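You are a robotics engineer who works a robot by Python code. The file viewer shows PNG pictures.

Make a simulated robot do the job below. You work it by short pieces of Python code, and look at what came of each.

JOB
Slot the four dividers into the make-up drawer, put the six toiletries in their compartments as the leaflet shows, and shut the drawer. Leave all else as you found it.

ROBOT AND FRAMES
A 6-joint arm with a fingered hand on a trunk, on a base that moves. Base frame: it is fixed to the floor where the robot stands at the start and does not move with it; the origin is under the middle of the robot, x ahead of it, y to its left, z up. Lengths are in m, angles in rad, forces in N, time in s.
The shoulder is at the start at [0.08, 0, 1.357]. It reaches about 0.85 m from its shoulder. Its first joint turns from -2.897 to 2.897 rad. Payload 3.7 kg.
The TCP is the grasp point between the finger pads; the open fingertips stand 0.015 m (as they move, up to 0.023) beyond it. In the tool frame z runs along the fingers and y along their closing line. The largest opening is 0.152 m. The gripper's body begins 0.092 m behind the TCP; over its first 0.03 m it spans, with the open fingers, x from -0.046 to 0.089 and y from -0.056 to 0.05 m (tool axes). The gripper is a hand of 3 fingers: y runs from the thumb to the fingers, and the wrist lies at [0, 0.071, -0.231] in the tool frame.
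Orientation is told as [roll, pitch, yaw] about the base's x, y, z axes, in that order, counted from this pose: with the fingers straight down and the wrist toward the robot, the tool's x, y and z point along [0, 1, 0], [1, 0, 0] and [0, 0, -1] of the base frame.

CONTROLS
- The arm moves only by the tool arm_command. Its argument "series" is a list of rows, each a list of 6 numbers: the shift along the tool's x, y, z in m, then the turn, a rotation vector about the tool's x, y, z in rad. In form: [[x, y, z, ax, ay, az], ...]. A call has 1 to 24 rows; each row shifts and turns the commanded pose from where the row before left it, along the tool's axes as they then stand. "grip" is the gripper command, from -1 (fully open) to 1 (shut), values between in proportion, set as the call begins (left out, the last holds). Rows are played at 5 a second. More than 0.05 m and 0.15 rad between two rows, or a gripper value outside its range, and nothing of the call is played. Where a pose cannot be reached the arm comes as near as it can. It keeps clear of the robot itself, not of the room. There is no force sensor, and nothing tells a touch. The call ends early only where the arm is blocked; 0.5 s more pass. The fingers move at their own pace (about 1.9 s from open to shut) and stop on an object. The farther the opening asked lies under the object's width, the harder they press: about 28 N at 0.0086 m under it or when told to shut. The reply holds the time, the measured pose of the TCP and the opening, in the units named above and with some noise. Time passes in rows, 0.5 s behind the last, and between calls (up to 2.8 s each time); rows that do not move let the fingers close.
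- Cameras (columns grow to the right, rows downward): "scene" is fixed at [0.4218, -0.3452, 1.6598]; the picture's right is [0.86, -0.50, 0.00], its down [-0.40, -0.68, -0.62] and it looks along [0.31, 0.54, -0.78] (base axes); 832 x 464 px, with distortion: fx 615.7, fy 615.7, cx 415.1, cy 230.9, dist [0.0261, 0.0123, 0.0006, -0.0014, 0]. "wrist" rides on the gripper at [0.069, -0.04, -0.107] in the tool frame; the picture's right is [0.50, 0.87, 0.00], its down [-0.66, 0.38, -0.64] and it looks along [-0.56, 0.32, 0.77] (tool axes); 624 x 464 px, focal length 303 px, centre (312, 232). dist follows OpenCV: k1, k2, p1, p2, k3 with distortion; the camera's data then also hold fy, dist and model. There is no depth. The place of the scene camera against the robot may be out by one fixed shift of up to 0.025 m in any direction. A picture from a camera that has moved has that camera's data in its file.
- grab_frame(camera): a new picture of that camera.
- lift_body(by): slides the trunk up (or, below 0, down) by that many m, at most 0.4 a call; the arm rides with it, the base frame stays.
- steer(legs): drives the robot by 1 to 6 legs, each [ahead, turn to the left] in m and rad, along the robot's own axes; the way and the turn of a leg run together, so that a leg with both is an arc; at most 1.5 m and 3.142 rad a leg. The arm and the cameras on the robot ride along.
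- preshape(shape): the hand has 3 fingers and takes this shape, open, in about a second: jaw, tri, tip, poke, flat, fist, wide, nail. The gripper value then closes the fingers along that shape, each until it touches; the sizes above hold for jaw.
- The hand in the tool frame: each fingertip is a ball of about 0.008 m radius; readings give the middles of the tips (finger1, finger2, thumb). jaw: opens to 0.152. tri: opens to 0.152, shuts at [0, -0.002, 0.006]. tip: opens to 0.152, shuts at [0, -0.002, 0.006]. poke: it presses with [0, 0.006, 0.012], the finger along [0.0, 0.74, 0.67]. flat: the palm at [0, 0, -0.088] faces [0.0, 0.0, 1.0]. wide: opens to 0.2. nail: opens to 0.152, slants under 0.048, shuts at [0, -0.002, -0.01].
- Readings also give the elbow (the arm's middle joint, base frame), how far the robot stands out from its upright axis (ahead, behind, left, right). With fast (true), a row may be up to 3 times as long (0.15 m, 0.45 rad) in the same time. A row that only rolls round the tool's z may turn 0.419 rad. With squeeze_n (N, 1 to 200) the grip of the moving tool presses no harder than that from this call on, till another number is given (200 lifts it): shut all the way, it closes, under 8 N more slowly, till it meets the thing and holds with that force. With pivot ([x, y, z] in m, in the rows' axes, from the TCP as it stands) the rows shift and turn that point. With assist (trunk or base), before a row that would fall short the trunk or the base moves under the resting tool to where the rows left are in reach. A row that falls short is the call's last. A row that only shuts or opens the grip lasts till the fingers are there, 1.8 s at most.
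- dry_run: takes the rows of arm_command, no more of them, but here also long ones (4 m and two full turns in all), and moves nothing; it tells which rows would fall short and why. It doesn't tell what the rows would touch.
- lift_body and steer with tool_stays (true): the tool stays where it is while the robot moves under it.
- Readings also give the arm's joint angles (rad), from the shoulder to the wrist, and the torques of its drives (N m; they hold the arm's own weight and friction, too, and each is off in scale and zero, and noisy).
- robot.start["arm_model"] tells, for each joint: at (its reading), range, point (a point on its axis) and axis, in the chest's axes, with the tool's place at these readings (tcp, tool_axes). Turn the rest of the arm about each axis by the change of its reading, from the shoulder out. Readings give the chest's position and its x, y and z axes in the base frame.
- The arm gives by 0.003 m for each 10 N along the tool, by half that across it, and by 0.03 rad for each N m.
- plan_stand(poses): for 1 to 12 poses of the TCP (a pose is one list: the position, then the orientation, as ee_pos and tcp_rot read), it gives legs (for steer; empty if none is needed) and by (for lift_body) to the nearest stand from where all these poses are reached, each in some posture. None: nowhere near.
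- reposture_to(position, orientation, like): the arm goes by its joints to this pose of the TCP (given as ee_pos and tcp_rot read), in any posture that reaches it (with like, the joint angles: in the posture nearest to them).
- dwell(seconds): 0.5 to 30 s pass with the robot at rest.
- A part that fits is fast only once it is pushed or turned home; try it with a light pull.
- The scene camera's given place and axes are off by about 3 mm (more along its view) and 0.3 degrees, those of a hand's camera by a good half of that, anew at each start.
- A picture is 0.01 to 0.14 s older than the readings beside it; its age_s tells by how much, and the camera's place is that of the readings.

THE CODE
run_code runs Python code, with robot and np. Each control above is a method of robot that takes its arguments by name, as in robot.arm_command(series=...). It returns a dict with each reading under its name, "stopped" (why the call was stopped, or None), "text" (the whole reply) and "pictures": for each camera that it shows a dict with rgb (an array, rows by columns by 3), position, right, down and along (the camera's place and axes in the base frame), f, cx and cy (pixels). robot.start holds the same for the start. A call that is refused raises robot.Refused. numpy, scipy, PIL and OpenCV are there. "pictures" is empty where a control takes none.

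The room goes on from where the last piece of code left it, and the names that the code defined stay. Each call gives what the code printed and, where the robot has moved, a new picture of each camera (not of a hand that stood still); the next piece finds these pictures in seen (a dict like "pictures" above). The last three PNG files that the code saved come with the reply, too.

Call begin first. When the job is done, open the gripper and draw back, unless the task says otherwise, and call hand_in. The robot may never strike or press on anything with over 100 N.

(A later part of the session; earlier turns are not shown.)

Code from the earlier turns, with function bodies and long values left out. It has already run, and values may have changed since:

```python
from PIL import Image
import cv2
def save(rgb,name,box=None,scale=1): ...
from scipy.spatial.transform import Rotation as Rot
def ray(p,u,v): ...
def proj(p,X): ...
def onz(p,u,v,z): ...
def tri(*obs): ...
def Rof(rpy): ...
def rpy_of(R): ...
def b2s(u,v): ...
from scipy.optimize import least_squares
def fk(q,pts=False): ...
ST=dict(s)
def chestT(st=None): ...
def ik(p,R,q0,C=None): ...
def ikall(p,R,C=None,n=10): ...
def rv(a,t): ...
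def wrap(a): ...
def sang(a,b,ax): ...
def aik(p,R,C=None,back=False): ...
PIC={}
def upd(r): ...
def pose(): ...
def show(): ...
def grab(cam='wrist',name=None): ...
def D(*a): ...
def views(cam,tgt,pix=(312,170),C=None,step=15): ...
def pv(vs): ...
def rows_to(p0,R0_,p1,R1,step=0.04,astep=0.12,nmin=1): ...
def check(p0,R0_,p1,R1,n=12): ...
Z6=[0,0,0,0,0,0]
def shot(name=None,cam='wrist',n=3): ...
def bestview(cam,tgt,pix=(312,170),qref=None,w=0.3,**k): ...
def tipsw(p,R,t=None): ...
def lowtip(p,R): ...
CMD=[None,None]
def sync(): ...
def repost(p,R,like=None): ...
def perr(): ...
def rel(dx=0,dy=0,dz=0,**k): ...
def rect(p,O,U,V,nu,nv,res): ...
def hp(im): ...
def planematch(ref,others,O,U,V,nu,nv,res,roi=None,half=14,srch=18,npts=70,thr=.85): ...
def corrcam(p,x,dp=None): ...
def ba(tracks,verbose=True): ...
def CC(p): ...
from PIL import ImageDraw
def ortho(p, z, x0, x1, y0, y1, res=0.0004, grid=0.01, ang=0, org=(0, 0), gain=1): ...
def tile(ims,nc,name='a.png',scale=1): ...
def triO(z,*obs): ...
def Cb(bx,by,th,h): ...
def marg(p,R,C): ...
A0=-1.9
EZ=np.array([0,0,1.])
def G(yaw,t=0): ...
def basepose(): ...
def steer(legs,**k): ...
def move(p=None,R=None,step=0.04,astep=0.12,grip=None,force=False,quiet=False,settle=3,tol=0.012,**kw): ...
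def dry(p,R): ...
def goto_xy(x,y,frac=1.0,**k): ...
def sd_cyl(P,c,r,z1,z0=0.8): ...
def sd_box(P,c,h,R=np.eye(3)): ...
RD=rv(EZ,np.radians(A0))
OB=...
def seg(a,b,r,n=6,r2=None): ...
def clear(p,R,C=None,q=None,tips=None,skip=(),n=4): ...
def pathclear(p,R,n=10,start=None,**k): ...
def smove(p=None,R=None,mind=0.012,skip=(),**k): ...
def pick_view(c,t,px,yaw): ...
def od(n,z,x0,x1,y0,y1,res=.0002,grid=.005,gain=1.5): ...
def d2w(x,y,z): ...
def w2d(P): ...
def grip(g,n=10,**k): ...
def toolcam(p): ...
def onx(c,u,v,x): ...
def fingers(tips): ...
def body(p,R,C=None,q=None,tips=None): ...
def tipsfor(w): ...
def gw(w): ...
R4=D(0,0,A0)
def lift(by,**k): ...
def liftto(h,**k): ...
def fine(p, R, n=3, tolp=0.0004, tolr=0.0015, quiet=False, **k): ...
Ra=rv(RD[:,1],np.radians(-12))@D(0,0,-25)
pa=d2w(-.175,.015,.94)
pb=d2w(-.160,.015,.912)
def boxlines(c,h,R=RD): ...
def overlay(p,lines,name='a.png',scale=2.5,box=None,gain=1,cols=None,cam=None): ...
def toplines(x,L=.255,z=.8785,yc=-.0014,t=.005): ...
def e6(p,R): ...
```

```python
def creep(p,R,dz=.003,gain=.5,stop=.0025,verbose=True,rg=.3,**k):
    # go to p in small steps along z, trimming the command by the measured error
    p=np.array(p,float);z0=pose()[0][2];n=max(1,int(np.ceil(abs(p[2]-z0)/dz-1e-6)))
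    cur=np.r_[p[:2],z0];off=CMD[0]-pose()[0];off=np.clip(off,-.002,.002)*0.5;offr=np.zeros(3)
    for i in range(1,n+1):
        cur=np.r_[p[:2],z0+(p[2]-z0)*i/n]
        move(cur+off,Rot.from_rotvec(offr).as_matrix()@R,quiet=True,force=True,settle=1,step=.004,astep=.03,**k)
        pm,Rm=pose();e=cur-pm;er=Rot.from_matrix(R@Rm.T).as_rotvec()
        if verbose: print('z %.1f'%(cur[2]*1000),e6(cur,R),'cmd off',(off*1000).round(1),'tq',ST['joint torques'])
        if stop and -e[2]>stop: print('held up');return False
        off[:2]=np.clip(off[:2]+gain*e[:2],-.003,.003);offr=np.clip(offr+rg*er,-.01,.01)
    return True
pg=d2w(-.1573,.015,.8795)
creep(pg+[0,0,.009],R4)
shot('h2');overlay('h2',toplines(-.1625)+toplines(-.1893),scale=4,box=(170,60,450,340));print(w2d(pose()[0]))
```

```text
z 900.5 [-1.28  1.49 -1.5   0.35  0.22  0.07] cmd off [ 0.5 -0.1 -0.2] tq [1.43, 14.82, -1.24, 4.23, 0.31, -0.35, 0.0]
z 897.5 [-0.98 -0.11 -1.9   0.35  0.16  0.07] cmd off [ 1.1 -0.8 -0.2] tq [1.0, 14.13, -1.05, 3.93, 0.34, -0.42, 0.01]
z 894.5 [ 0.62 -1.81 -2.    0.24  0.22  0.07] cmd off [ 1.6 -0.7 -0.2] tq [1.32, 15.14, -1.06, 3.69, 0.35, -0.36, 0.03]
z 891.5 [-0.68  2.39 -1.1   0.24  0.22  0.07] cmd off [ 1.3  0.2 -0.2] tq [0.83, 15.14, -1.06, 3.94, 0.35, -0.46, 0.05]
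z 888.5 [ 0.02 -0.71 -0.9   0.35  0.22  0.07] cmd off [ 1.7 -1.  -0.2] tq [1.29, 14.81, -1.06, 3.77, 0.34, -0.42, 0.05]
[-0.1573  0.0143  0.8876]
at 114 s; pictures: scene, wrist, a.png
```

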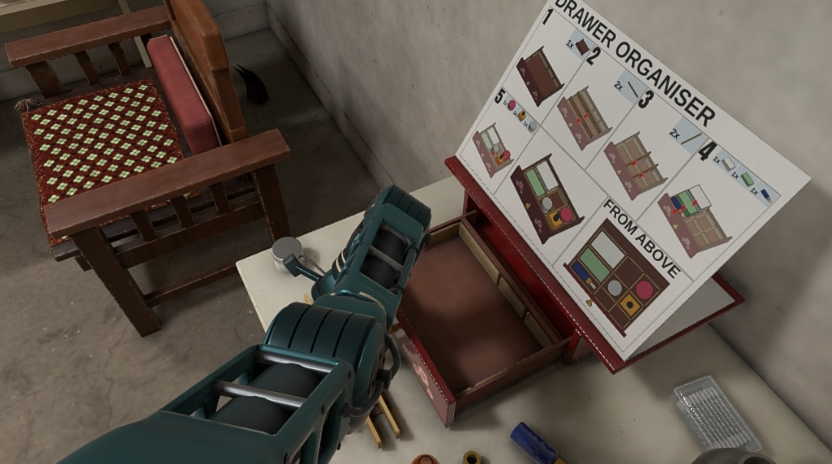

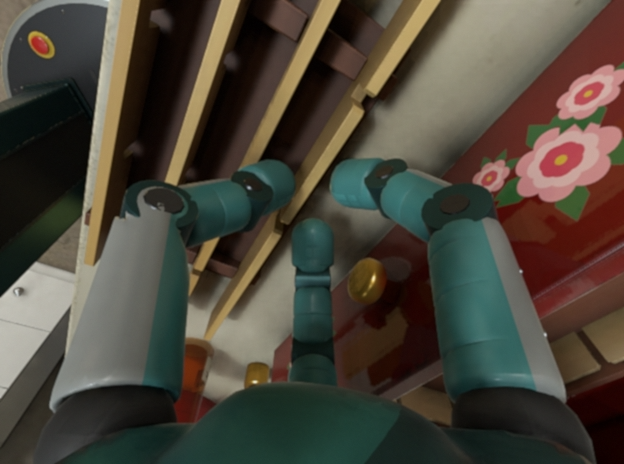

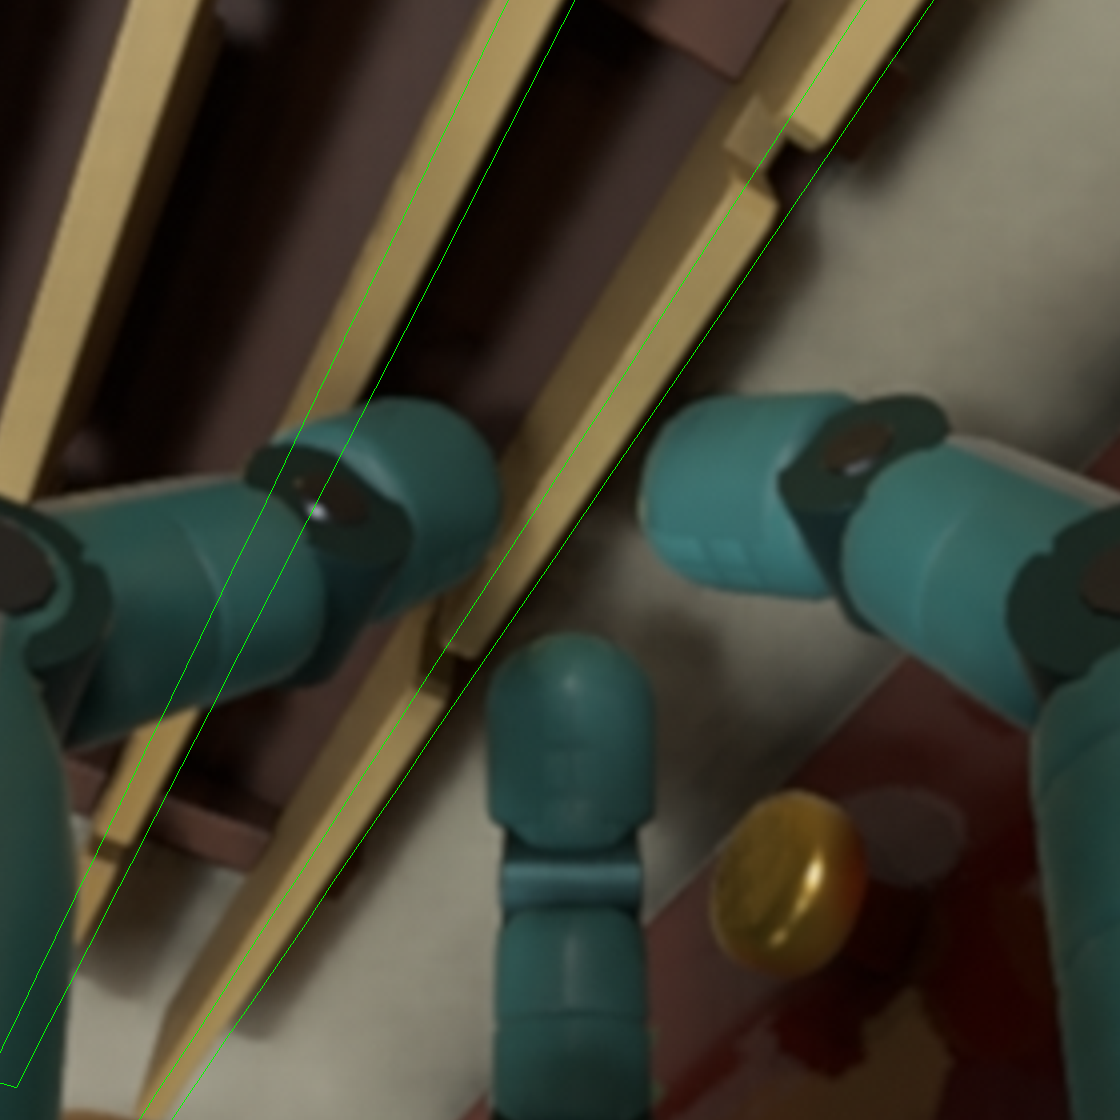

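```python
pg=d2w(-.1582,.015,.8795)
move(CMD[0]+[-.0008,0,-.004],quiet=True,step=.002);print(w2d(pose()[0]),e6(pg,R4))
move(CMD[0]+[0,0,-.0045],quiet=True,step=.002);print(w2d(pose()[0]),e6(pg,R4),ST['fingertips'])
shot('h3');overlay('h3',toplines(-.1625)+toplines(-.1893),scale=4,box=(170,60,450,340))
```

```text
[-0.1584  0.0154  0.8847] [-0.18  0.36  5.2   0.35  0.16  0.07]
[-0.1591  0.0146  0.8786] [-0.88 -0.34 -0.9  -0.12 -0.23  0.18] [[0.0161, 0.0087, 0.0054], [-0.0162, 0.0092, 0.0057], [0.0009, -0.0173, 0.0066]]
at 116 s; pictures: scene, wrist, a.png
```

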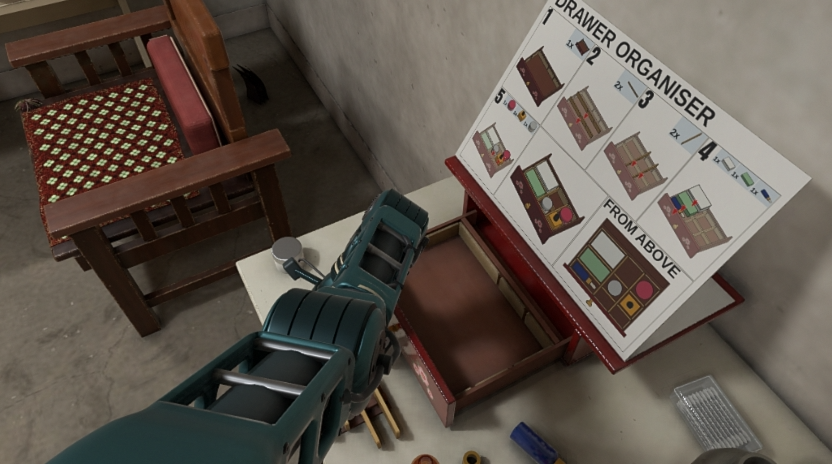

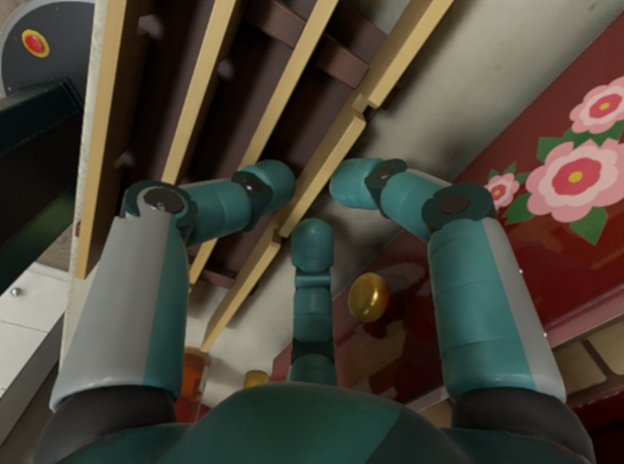

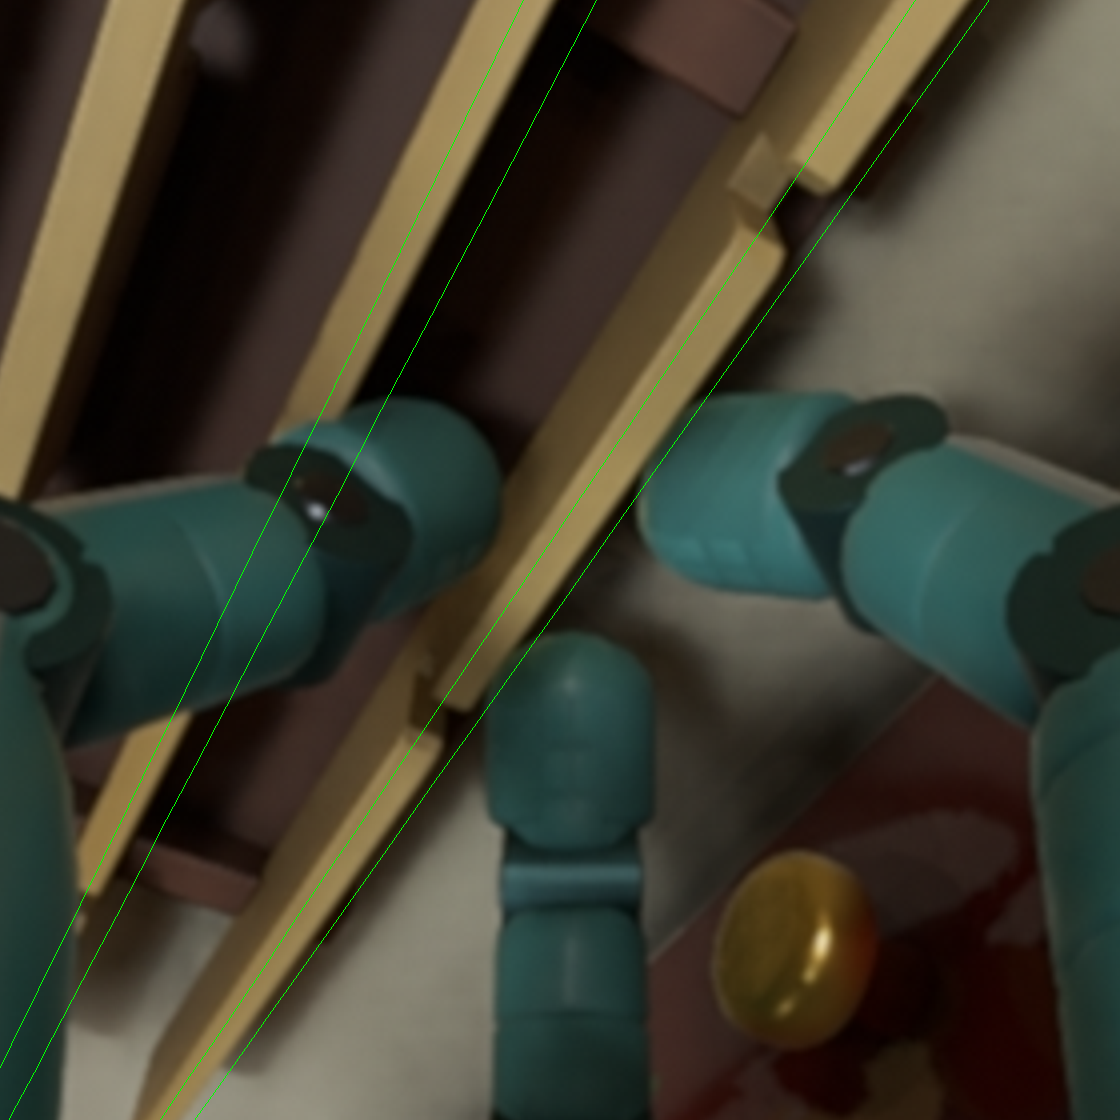

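```python
grip(1,8,squeeze_n=20);print(w2d(pose()[0]),e6(pg,R4))
shot('h4')
rel(dz=.008,step=.002);rel(dz=.012,step=.003)
print(ST['gripper_width'],ST['fingertips'])
shot('h5');tile([PIC['h4']['rgb'],PIC['h5']['rgb']],2,scale=1.3)
```

```text
w 0.0061 [[0.0053, 0.0028, 0.0054], [-0.0065, 0.0025, 0.0051], [0.0, -0.0127, 0.006]]
[-0.1594  0.0144  0.8785] [-1.18 -0.54 -1.   -0.12 -0.23  0.18]
err mm [-1.2  1.3 -1. ] deg [0.23 0.02 0.26] t 120.3 ee [0.5669, 0.0595, 0.8867] rpy deg [-0.11 -0.23 -1.72] w 0.0061 q [-0.192, 0.648, 0.0, 0.649, 0.517, -1.766, 0.841] chest [0.2509, -0.3417, 1.4733] base [0.247, -0.3428, 0.642]
err mm [-1.1  1.  -1. ] deg [0.23 0.02 0.26] t 122.0 ee [0.567, 0.0592, 0.8988] rpy deg [-0.11 -0.23 -1.72] w 0.0061 q [-0.194, 0.621, 0.0, 0.752, 0.525, -1.833, 0.883] chest [0.251, -0.3418, 1.4733] base [0.247, -0.3428, 0.642]
0.0061 [[0.0049, 0.0029, 0.005], [-0.0065, 0.0025, 0.0051], [0.0, -0.0127, 0.006]]
at 122 s; pictures: scene, wrist, a.png
```

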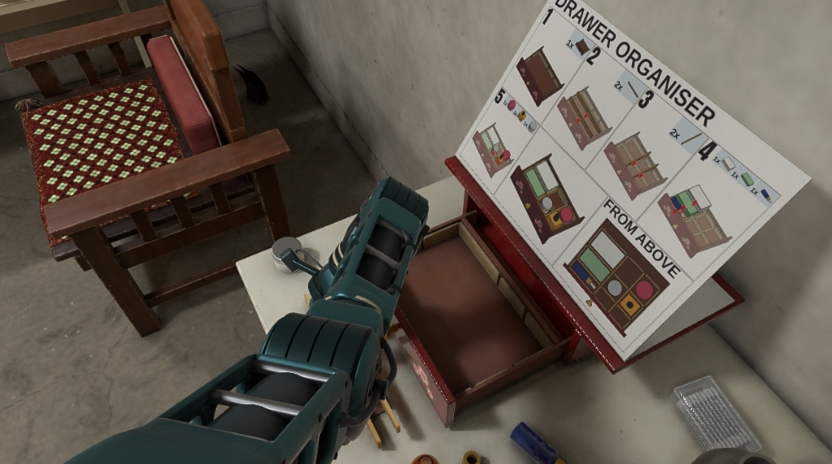

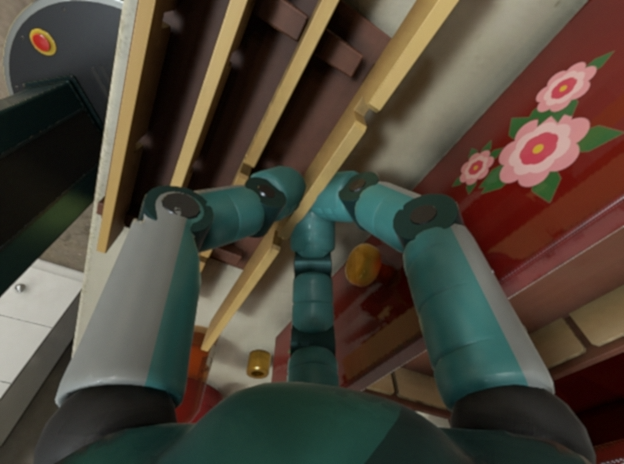

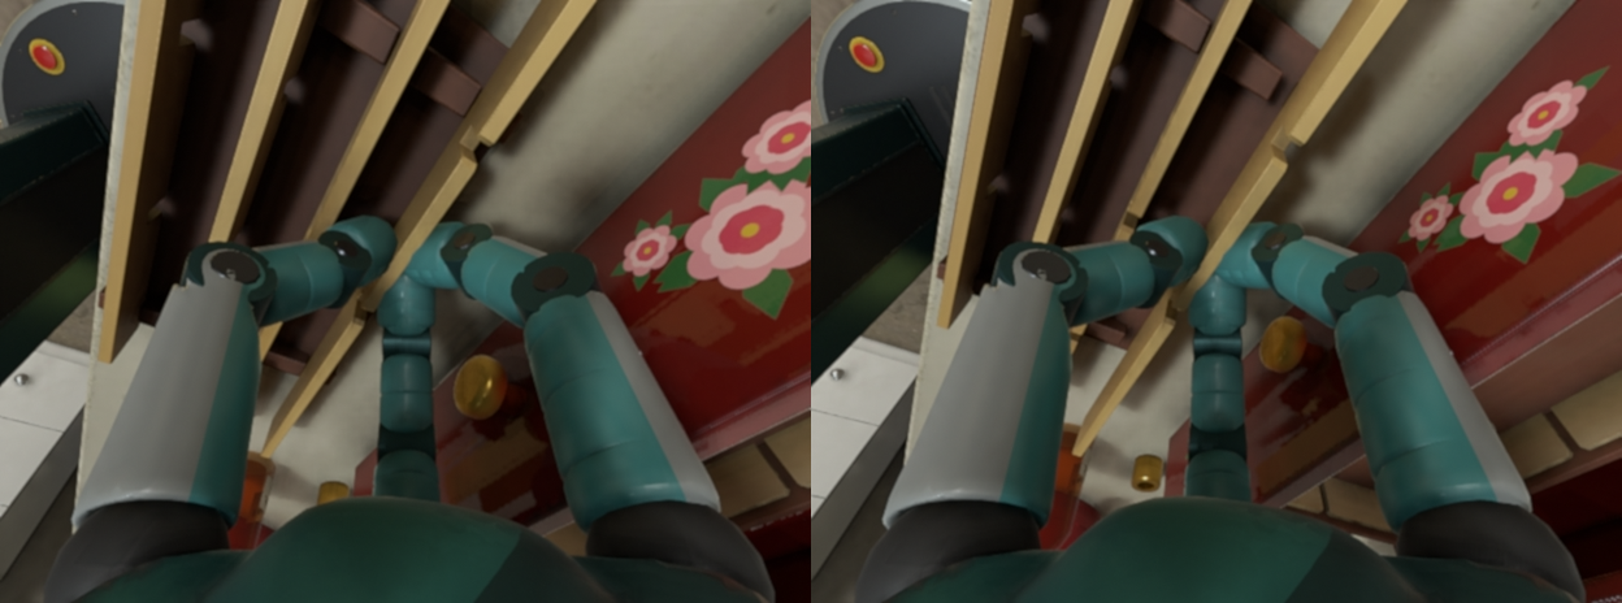

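```python
HELD=[None]
_body0=body
def body(p,R,C=None,q=None,tips=None):
    B=_body0(p,R,C,q,tips)
    if B is not None and HELD[0] is not None: B['held']=[(np.array(p)+R@x,r) for x,r in HELD[0]]
    return B
def plate(xc,L,top=0.0,H=.03,y=-.005): return [(np.array([xc+s,y,top+h]),.003) for s in np.linspace(-L/2,L/2,18) for h in (0,H)]
HELD[0]=plate(-.016,.255)
OB['rack']=lambda P:sd_box(P,d2w(-.216,-.0014,.86),(.031,.128,.0185),RD)
OB['jar']=lambda P:sd_cyl(P,(.545,.258),.025,.89)
OB['drawer']=lambda P:sd_box(P,d2w(0.01,-.0014,.88),(.105,.136,.02),RD)
def jposes(qs,dq=.1):
    C=chestT();out=[]
    for qa,qb in zip(qs[:-1],qs[1:]):
        n=max(1,int(np.ceil(np.abs(qb-qa).max()/dq)))
        for t in np.arange(1,n+1)/n:
            q=qa+(qb-qa)*t;T=C@fk(q);out.append((T[:3,3],T[:3,:3],q))
    return out
def jclear(P,skip=()):
    res={}
    for p,R,q in P:
        for d,a,b in clear(p,R,q=q,skip=skip): res[(a,b)]=min(d,res.get((a,b),9))
    return sorted([(d,)+k for k,d in res.items()])[:4]
def follow(P,settle=3,step=.04,astep=.14,**kw):
    rows=[];p0,R0_=CMD
    for x in P:
        rows+=rows_to(p0,R0_,np.array(x[0]),x[1],step,astep);p0,R0_=np.array(x[0]),x[1]
    rows+=[Z6]*settle
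    for i in range(0,len(rows),24):
        r=upd(robot.arm_command(series=rows[i:i+24],**kw))
        if r.get('stopped') or 'short' in r['text']:
            print(r['text']);sync();raise Exception('stopped')
    CMD[:]=p0.copy(),R0_.copy();perr()
def qof(p,R,neg=True):
    o=[x for x in aik(p,R) if (x[1][5]<0)==neg];print('margin',round(o[0][0],2),o[0][1]);return o[0][1]
def lean(R,az,t): return rv(np.array([-np.sin(np.radians(az)),np.cos(np.radians(az)),0]),np.radians(-t))@R
R180=D(0,0,180+A0)
p1=d2w(-.160,.015,.918)
W=[(p1,R4),(d2w(-.17,.03,.97),lean(R4,25,22)),((.57,.09,1.06),lean(D(0,0,15),50,45)),((.60,.09,1.08),lean(D(0,0,55),50,50)),((.62,.07,1.07),lean(D(0,0,110),50,35)),((.66,.04,1.02),lean(R180,50,5))]
qs=[qof(*w) for w in W];P=jposes(qs);print(len(P),jclear(P[:5]),jclear(P[5:]))
```

```text
margin 0.09 [-0.1931  0.5859  0.      0.8895  0.5476 -1.9199  0.9377]
margin 0.08 [-0.3247  0.3173  0.      1.5668  0.4106 -1.9251  1.0725]
margin 0.06 [-0.2676  0.1944  0.      1.9756  0.4004 -1.9449  0.6812]
margin -0.04 [-0.3348  0.25    0.      1.972  -0.0828 -2.0506 -0.0058]
margin 0.04 [-0.399   0.3207  0.      1.849  -0.6786 -1.9712 -1.0316]
margin 0.55 [-0.2493  0.3866  0.      1.6069 -0.5426 -1.4553 -2.2836]
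43 [(0.02, 'fing', 'knob'), (0.022, 'held', 'rack'), (0.028, 'held', 'knob'), (0.031, 'fing', 'rack')] [(0.011, 'held', 'front'), (0.031, 'held', 'knob'), (0.037, 'held', 'rack'), (0.044, 'held', 'drawer')]
at 122 s; pictures: none, as the robot has not moved
```

```python
W=[(p1,R4),(d2w(-.18,.03,.97),lean(R4,25,25)),((.55,.11,1.06),lean(D(0,0,15),55,50)),((.57,.13,1.08),lean(D(0,0,58),58,62)),((.60,.10,1.08),lean(D(0,0,112),55,45)),((.65,.05,1.05),lean(D(0,0,165),50,18)),((.67,.04,1.02),R180)]
qs=[qof(*w) for w in W];P=jposes(qs,.09);c=jclear(P[3:]);print(len(P),jclear(P[:3]),c)
assert c[0][0]>.018
move(p1,R4,step=.005)
follow(P)
shot('h6');print(ST['gripper_width'],ST['fingertips'])
```

```text
margin 0.09 [-0.1931  0.5859  0.      0.8895  0.5476 -1.9199  0.9377]
margin 0.12 [-0.3628  0.2699  0.      1.6315  0.3779 -1.8892  1.0883]
margin 0.2 [-0.3032  0.1436  0.      1.986   0.445  -1.8113  0.6652]
margin 0.26 [-0.4007  0.1461  0.      1.9866 -0.0103 -1.7489  0.0231]
margin 0.16 [-0.469   0.2505  0.      1.9202 -0.6421 -1.8452 -0.8981]
margin 0.5 [-0.31    0.307   0.      1.7911 -0.6685 -1.5068 -1.9906]
margin 0.52 [-0.231   0.4668  0.      1.4906 -0.531  -1.4908 -2.3242]
50 [(0.021, 'fing', 'knob'), (0.021, 'held', 'rack'), (0.029, 'fing', 'rack'), (0.031, 'held', 'knob')] [(0.016, 'held', 'front'), (0.024, 'held', 'rack'), (0.029, 'fing', 'knob'), (0.031, 'held', 'knob')]
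Traceback (most recent call last):
  File "code49", line 4, in <module>
    assert c[0][0]>.018
           ^^^^^^^^^^^^
AssertionError
at 122 s; pictures: none, as the robot has not moved
```

```python
W.insert(2,(d2w(-.20,.05,1.03),lean(R4,30,42)))
qs=[qof(*w) for w in W];P=jposes(qs,.09);c=jclear(P[3:]);print(len(P),jclear(P[:3]),c)
assert c[0][0]>.018
move(p1,R4,step=.005)
follow(P)
shot('h6');print(ST['gripper_width'],ST['fingertips'])
```

```text
margin 0.09 [-0.1931  0.5859  0.      0.8895  0.5476 -1.9199  0.9377]
margin 0.12 [-0.3628  0.2699  0.      1.6315  0.3779 -1.8892  1.0883]
margin 0.22 [-0.5148  0.1533  0.      1.9392  0.2183 -1.7897  1.1349]
margin 0.2 [-0.3032  0.1436  0.      1.986   0.445  -1.8113  0.6652]
margin 0.26 [-0.4007  0.1461  0.      1.9866 -0.0103 -1.7489  0.0231]
margin 0.16 [-0.469   0.2505  0.      1.9202 -0.6421 -1.8452 -0.8981]
margin 0.5 [-0.31    0.307   0.      1.7911 -0.6685 -1.5068 -1.9906]
margin 0.52 [-0.231   0.4668  0.      1.4906 -0.531  -1.4908 -2.3242]
55 [(0.021, 'fing', 'knob'), (0.021, 'held', 'rack'), (0.029, 'fing', 'rack'), (0.031, 'held', 'knob')] [(0.024, 'held', 'rack'), (0.025, 'held', 'front'), (0.029, 'fing', 'knob'), (0.031, 'held', 'knob')]
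err mm [0.6 1.3 1.3] deg [0.23 0.16 0.07] t 123.7 ee [0.5652, 0.0606, 0.9193] rpy deg [ 0.23  0.17 -1.83] w 0.0061 q [-0.197, 0.593, 0.0, 0.878, 0.552, -1.916, 0.935] chest [0.2509, -0.3418, 1.4733] base [0.247, -0.3428, 0.642]
err mm [-1.1  2.2  1.3] deg [ 0.17 -0.    0.2 ] t 136.3 ee [0.669, 0.0422, 1.0214] rpy deg [ -0.17   0.   178.3 ] w 0.006 q [-0.236, 0.471, 0.0, 1.487, -0.529, -1.492, -2.323] chest [0.2504, -0.342, 1.4733] base [0.247, -0.3428, 0.642]
0.006 [[0.0049, 0.0029, 0.005], [-0.0049, 0.0028, 0.0038], [0.0, -0.0127, 0.006]]
at 136 s; pictures: scene, wrist
```

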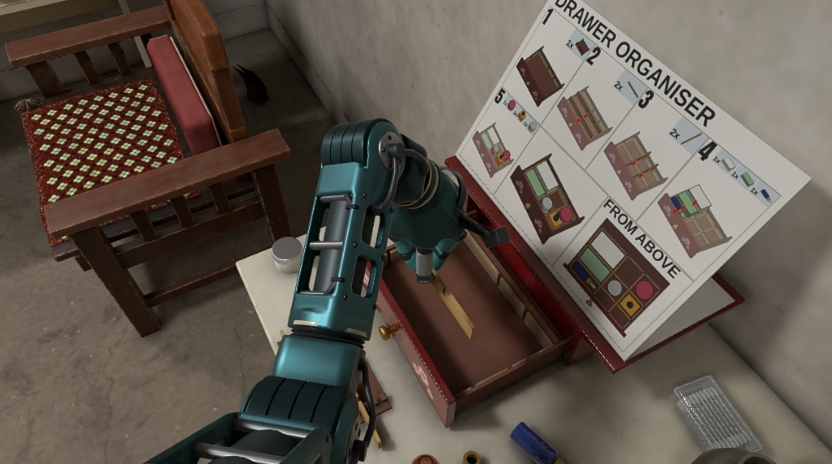

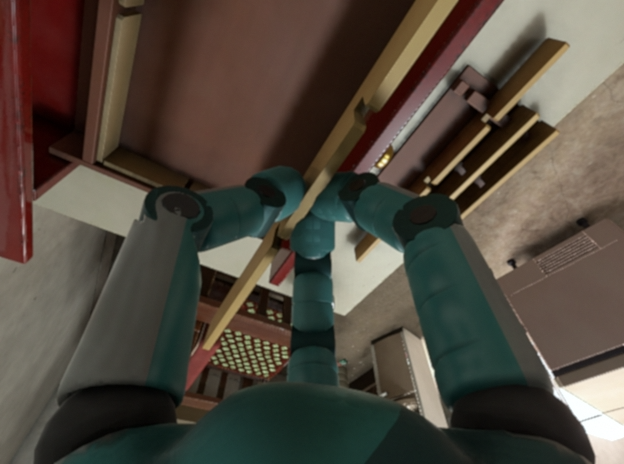

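```python
shot('hs6','scene',5)
def plate_lines(x6,L=.255,H=.03,t=.005,notches=(),nd=.015,nw=.006,top=True):
    # plate frame: x along, y across, z down from the top edge
    Rm=Rot.from_rotvec(x6[3:]).as_matrix();f=lambda *a:x6[:3]+Rm@np.array(a);ls=[]
    for s in(-1,1):
        y=s*t/2
        ls+=[(f(-L/2,y,0),f(L/2,y,0)),(f(-L/2,y,H),f(L/2,y,H)),(f(-L/2,y,0),f(-L/2,y,H)),(f(L/2,y,0),f(L/2,y,H)),(f(s*L/2,-t/2,0),f(s*L/2,t/2,0))]
        for n in notches:
            a,b=(0,nd) if top else (H,H-nd)
            ls+=[(f(n-nw/2,y,a),f(n-nw/2,y,b)),(f(n+nw/2,y,a),f(n+nw/2,y,b)),(f(n-nw/2,y,b),f(n+nw/2,y,b))]
    return ls
def tw(ls,ee): return [(ee[0]+ee[1]@a,ee[0]+ee[1]@b) for a,b in ls]
X6=np.array([-.0158,-.005,0,0,0,0.]);NO=(-.0074,.062)
ls=tw(plate_lines(X6,notches=NO),PIC['h6']['ee'])
overlay('h6',ls,'a.png',4,(170,0,490,370),1.2);overlay('hs6',ls,'b.png',10,(410,260,500,350),1.3)
```

```text
at 136 s; pictures: a.png, b.png
```

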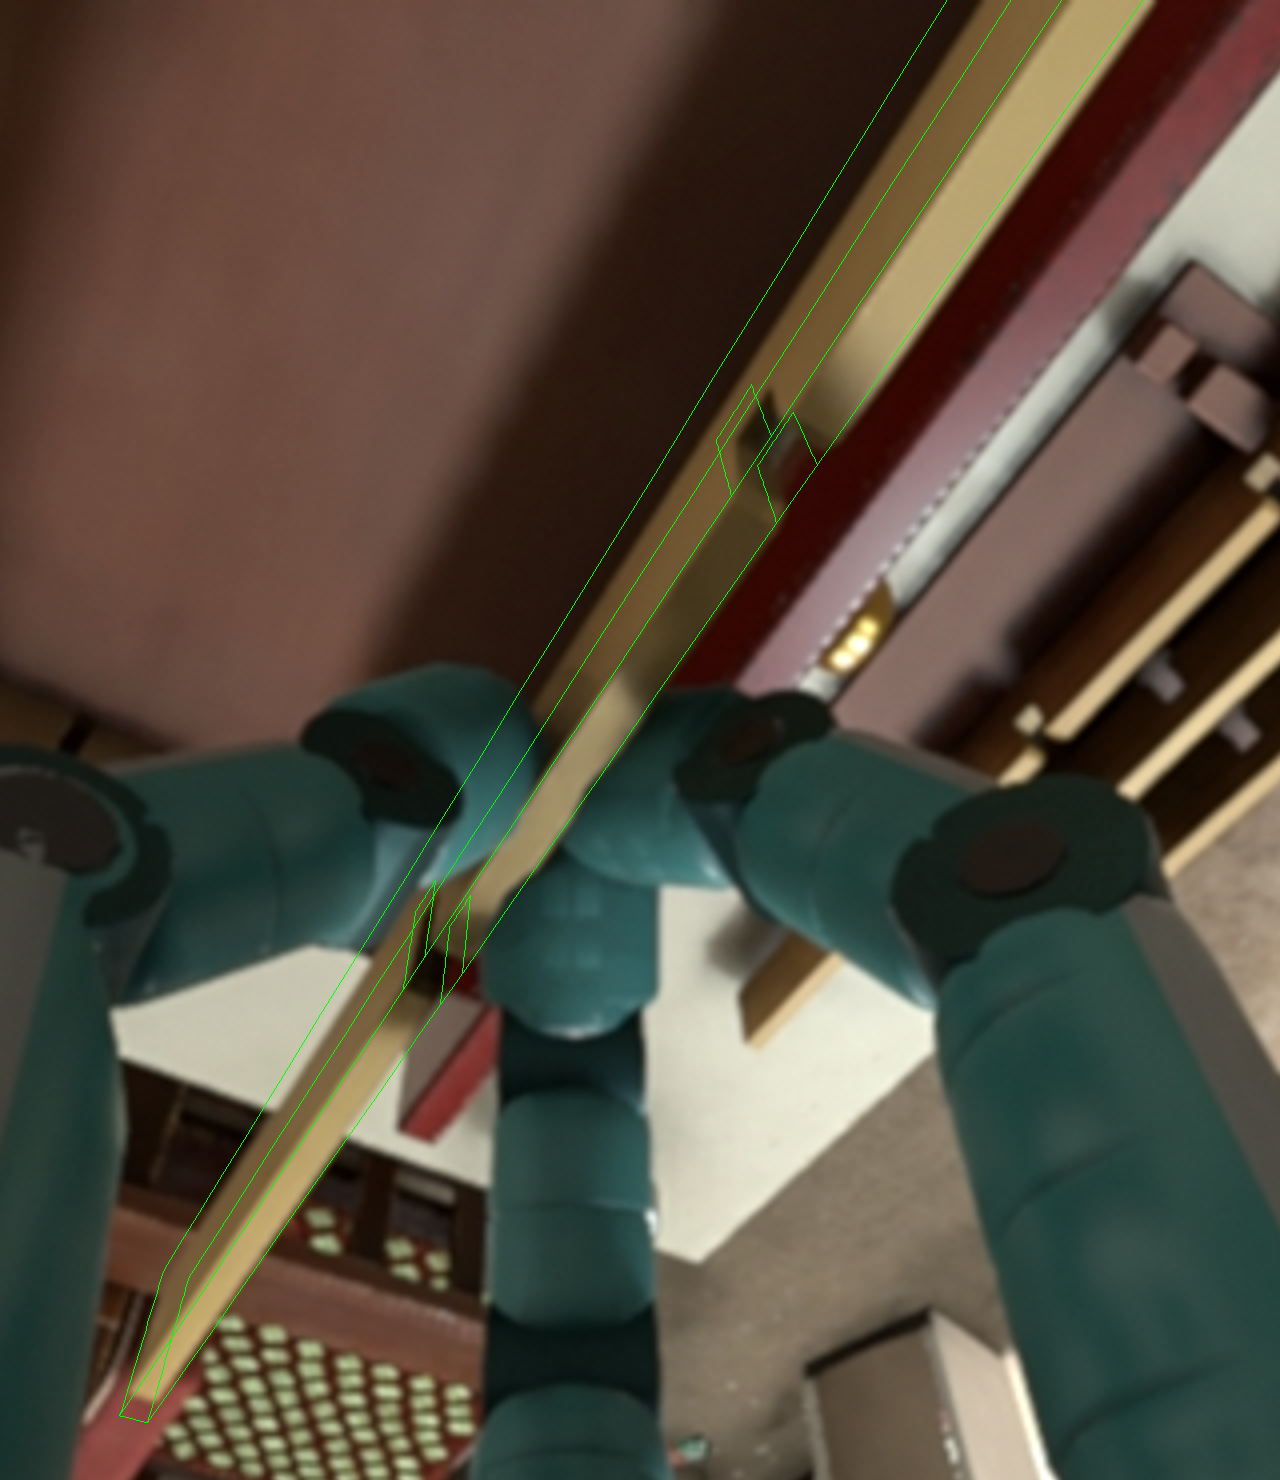

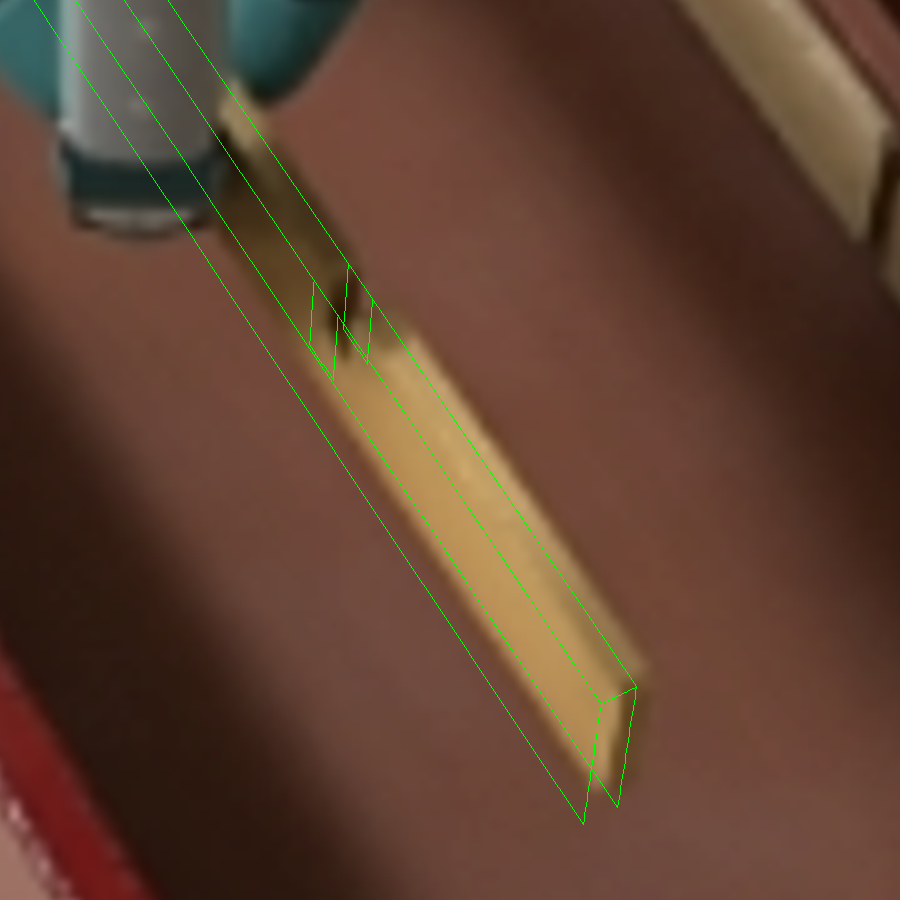

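```python
def sideview(p,x,y0,y1,z0,z1,res=.0002,gain=1.5):
    O=d2w(x,y1,z1);im,va=rect(CC(p),O,-RD[:,1],-EZ,int((y1-y0)/res),int((z1-z0)/res),res)
    im=Image.fromarray(np.clip(im*float(gain),0,255).astype(np.uint8));d=ImageDraw.Draw(im)
    for z in np.arange(np.ceil(z0/.005-1e-6),z1/.005)*.005:
        v=(z1-z)/res;d.text((2,v-5),'%.0f'%(z*1000),fill=(255,255,0))
        for y in np.arange(np.ceil(y0/.005-1e-6),y1/.005)*.005: u=(y1-y)/res;d.rectangle([u-.5,v-.5,u+.5,v+.5],fill=(0,255,255))
    for y in np.arange(np.ceil(y0/.01-1e-6),y1/.01)*.01: d.text(((y1-y)/res-8,2),'%.0f'%(y*1000),fill=(255,255,0))
    return np.array(im)
tile([sideview('r1',-.2429-.0025,-.14,.14,.835,.89),sideview('r1',-.2161-.0025,-.14,.14,.835,.89),sideview('r1',-.1893-.0025,-.14,.14,.835,.89),sideview('h6',-.1893+.0025-.001,-.14,.14,.835,.89)],1)
```

```text
at 136 s; pictures: a.png
```

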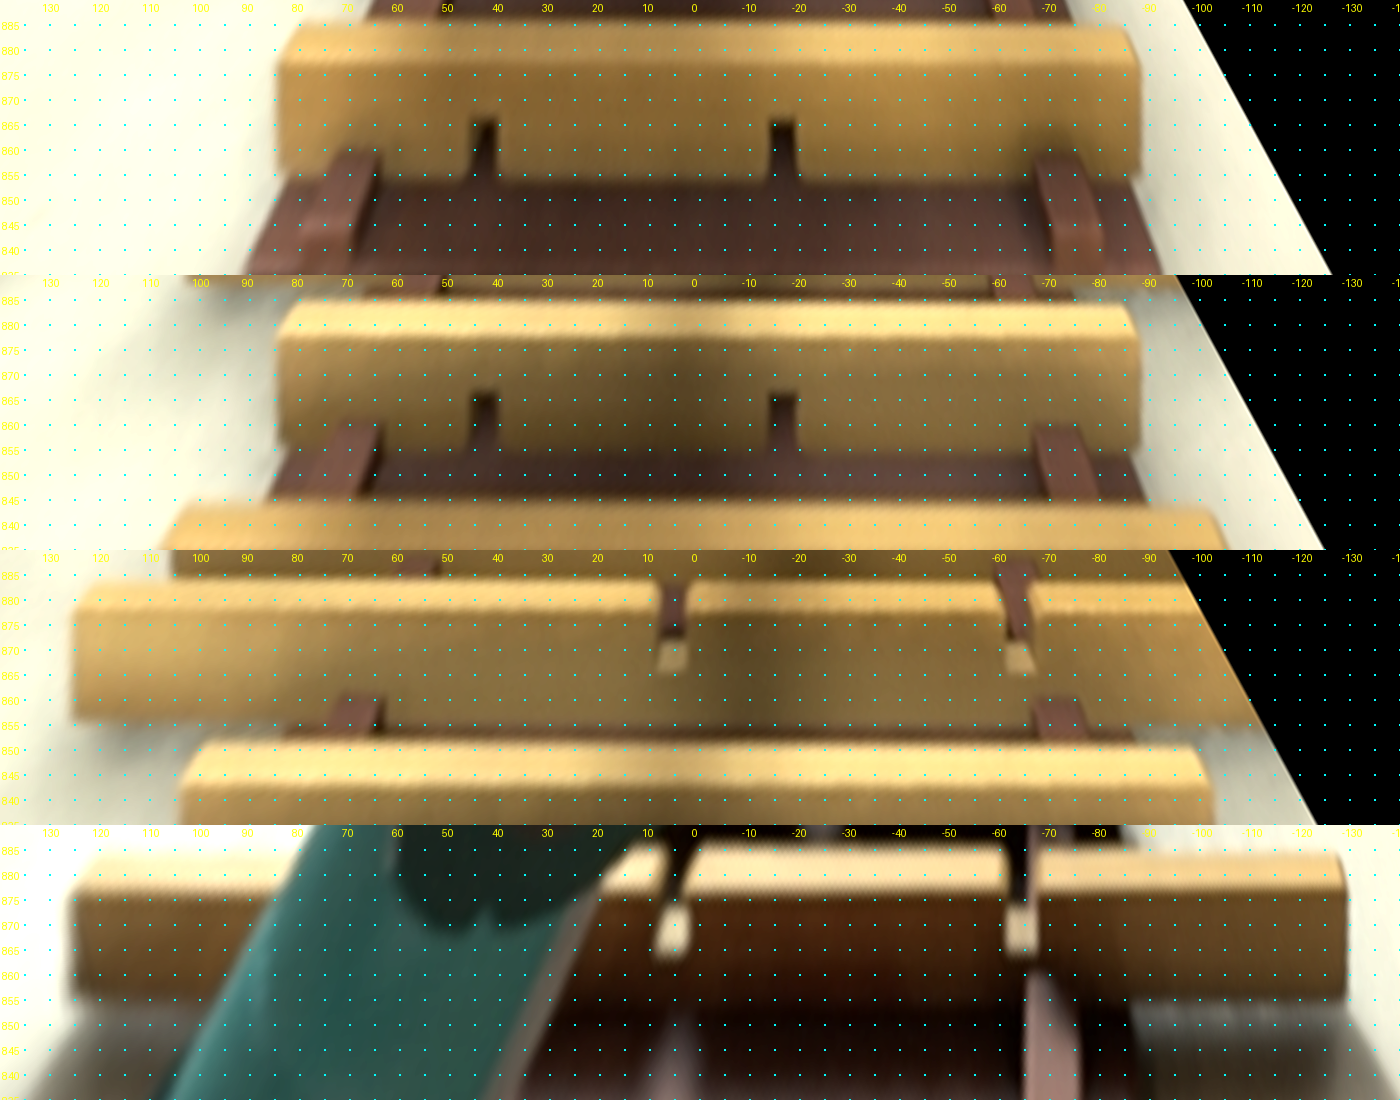

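```python
from scipy.ndimage import map_coordinates,gaussian_filter
def handmask(p,grow=.003):
    c=toolcam(p);p=PIC[p] if isinstance(p,str) else p;m=np.zeros((464,624),np.uint8)
    for t,dj,mj,b in fingers(p['tips']):
        for P,r in seg(t,dj,.008,8,.0095)+seg(dj,mj,.0095,12,.0105)+seg(mj,b,.0105,16,.012):
            (u,v),=proj(c,P);cv2.circle(m,(int(u),int(v)),int(303*(r+grow)/((P-c['position'])@c['along'])),1,-1)
    m[378:]=1
    return m
def edgepts(img,cam,segs,mask=None,srch=3,sp=3,thr=3,edge=.12):
    # segs: list of (a,b) world; returns per sample (seg idx, t, uv, normal)
    I=gaussian_filter(img.astype(float),(0.6,0.6,0));out=[];H_,W_=I.shape[:2]
    for k,(a,b) in enumerate(segs):
        ua,ub=proj(cam,np.array([a,b]));n=int(min(120,max(3,np.linalg.norm(ua-ub)/sp)))
        for t in np.linspace(edge if n<12 else .02,1-edge if n<12 else .98,n):
            X=a+(b-a)*t
            if (X-cam['position'])@cam['along']<.02: continue
            u,u2=proj(cam,np.array([X,X+(b-a)*.001]));d=u2-u;d/=np.linalg.norm(d);nn=np.array([-d[1],d[0]])
            if not(5<u[0]<W_-5 and 5<u[1]<H_-5): continue
            if mask is not None and mask[int(u[1]),int(u[0])]: continue
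            ss=np.arange(-srch-.5,srch+.51,.25)
            pr=np.mean([np.stack([map_coordinates(I[...,c],[u[1]+ss*nn[1]+o*d[1],u[0]+ss*nn[0]+o*d[0]],order=1) for c in range(3)],1) for o in(-1,0,1)],0)
            g=np.linalg.norm(pr[4:]-pr[:-4],axis=1);j=g.argmax()
            if g[j]<thr or j==0 or j==len(g)-1: continue
            w_=np.clip(g-g[j]*.7,0,None)*(np.abs(np.arange(len(g))-j)<=4)
            out.append((k,t,u+nn*(ss[2:-2]@w_/w_.sum()),nn))
    return out
def plate_segs(x6,L,notches,top=True,H=.024,t=.005,side=-1,nd=.0125,nw=.0056,scene=False):
    Rm=Rot.from_rotvec(x6[3:]).as_matrix();f=lambda *a:x6[:3]+Rm@np.array(a);y=side*t/2;S=[]
    xs=[-L/2]+[v for n in sorted(notches) for v in(n-.006,n+.006)]+[L/2];parts=list(zip(xs[::2],xs[1::2]));whole=[(-L/2,L/2)]
    for a,b in(parts if top else whole): S+=[(f(a,y,0),f(b,y,0)),(f(a,-y,0),f(b,-y,0))]
    for a,b in(whole if top else parts): S+=[(f(max(a,-L/2+.004),y,H),f(min(b,L/2-.004),y,H))]
    S+=[(f(-L/2,y,0),f(-L/2,y,H-.003)),(f(-L/2,-t/2,0),f(-L/2,t/2,0))]
    if scene: S+=[(f(L/2,-y,0),f(L/2,-y,H-.003))]
    elif top:
        n=max(notches);S+=[(f(n+nw/2+.0007,-t/2,0),f(n+nw/2+.0007,t/2,0)),(f(n-nw/2-.0007,-t/2,0),f(n-nw/2-.0007,t/2,0)),(f(n-nw/2,y,.003),f(n-nw/2,y,nd))]
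    else:
        for n in notches: S+=[(f(n+s*nw/2,y,H-.002),f(n+s*nw/2,y,H-nd)) for s in(-1,1)]+[(f(n-nw/2,y,H-nd),f(n+nw/2,y,H-nd))]
    return S
def fitplate(n,x6,L,notches,top=True,iters=(4,3,2,1.5)):
    c=toolcam(n);img=PIC[n]['rgb'];mk=handmask(n);x6=x6.copy();x0=x6.copy();tp=PIC[n]['tips'];yc=(tp[2,1]+tp[:2,1].mean())/2
    for sr in iters:
        E=edgepts(img,c,plate_segs(x6,L,notches,top),mk,sr)
        K=np.array([e[0] for e in E]);T=np.array([e[1] for e in E])[:,None];U=np.array([e[2] for e in E]);N=np.array([e[3] for e in E])
        def f(x):
            S=np.array(plate_segs(x,L,notches,top));X=S[K,0]*(1-T)+S[K,1]*T
            Rm=Rot.from_rotvec(x[3:]).as_matrix();d=Rm[:,1]@(np.array([0,yc,.006])-x[:3])
            return np.r_[((proj(c,X)-U)*N).sum(1)/.4,d/.0004,(x[:3]-x0[:3])/.002]
        r=least_squares(f,x6,x_scale=1e-3,loss='soft_l1');x6=r.x
    sd=np.sqrt(np.diag(np.linalg.inv(r.jac.T@r.jac)))
    print('plate mm',(x6[:3]*1000).round(2),'deg',np.degrees(x6[3:]).round(2),'sd',(sd[:3]*1000).round(2),np.degrees(sd[3:]).round(2),'n',len(E),'mad px',np.median(np.abs(r.fun[:-4])).round(2)*.4)
    return x6
X6=fitplate('h6',np.array([-.0158,-.005,0,0,.02,0.]),.255,NO)
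X6b=fitplate('h4',np.array([-.0158,-.005,0,0,0.0,0.]),.255,NO)
ls=tw(plate_lines(X6,H=.024,notches=NO,nd=.0125,nw=.0056),PIC['h6']['ee'])
overlay('h6',ls,'a.png',4,(170,0,490,370),1.2);overlay('hs6',ls,'b.png',10,(410,260,500,350),1.3)
```

```text
plate mm [-14.62  -5.3   -0.8 ] deg [-2.04  1.44 -0.02] sd [0.12 0.17 0.52] [0.1  0.32 0.09] n 289 mad px 0.09200000000000001
plate mm [-14.81  -5.29  -2.63] deg [-2.17  0.58  0.4 ] sd [0.11 0.16 0.49] [0.1  0.28 0.08] n 293 mad px 0.1
at 136 s; pictures: a.png, b.png
```

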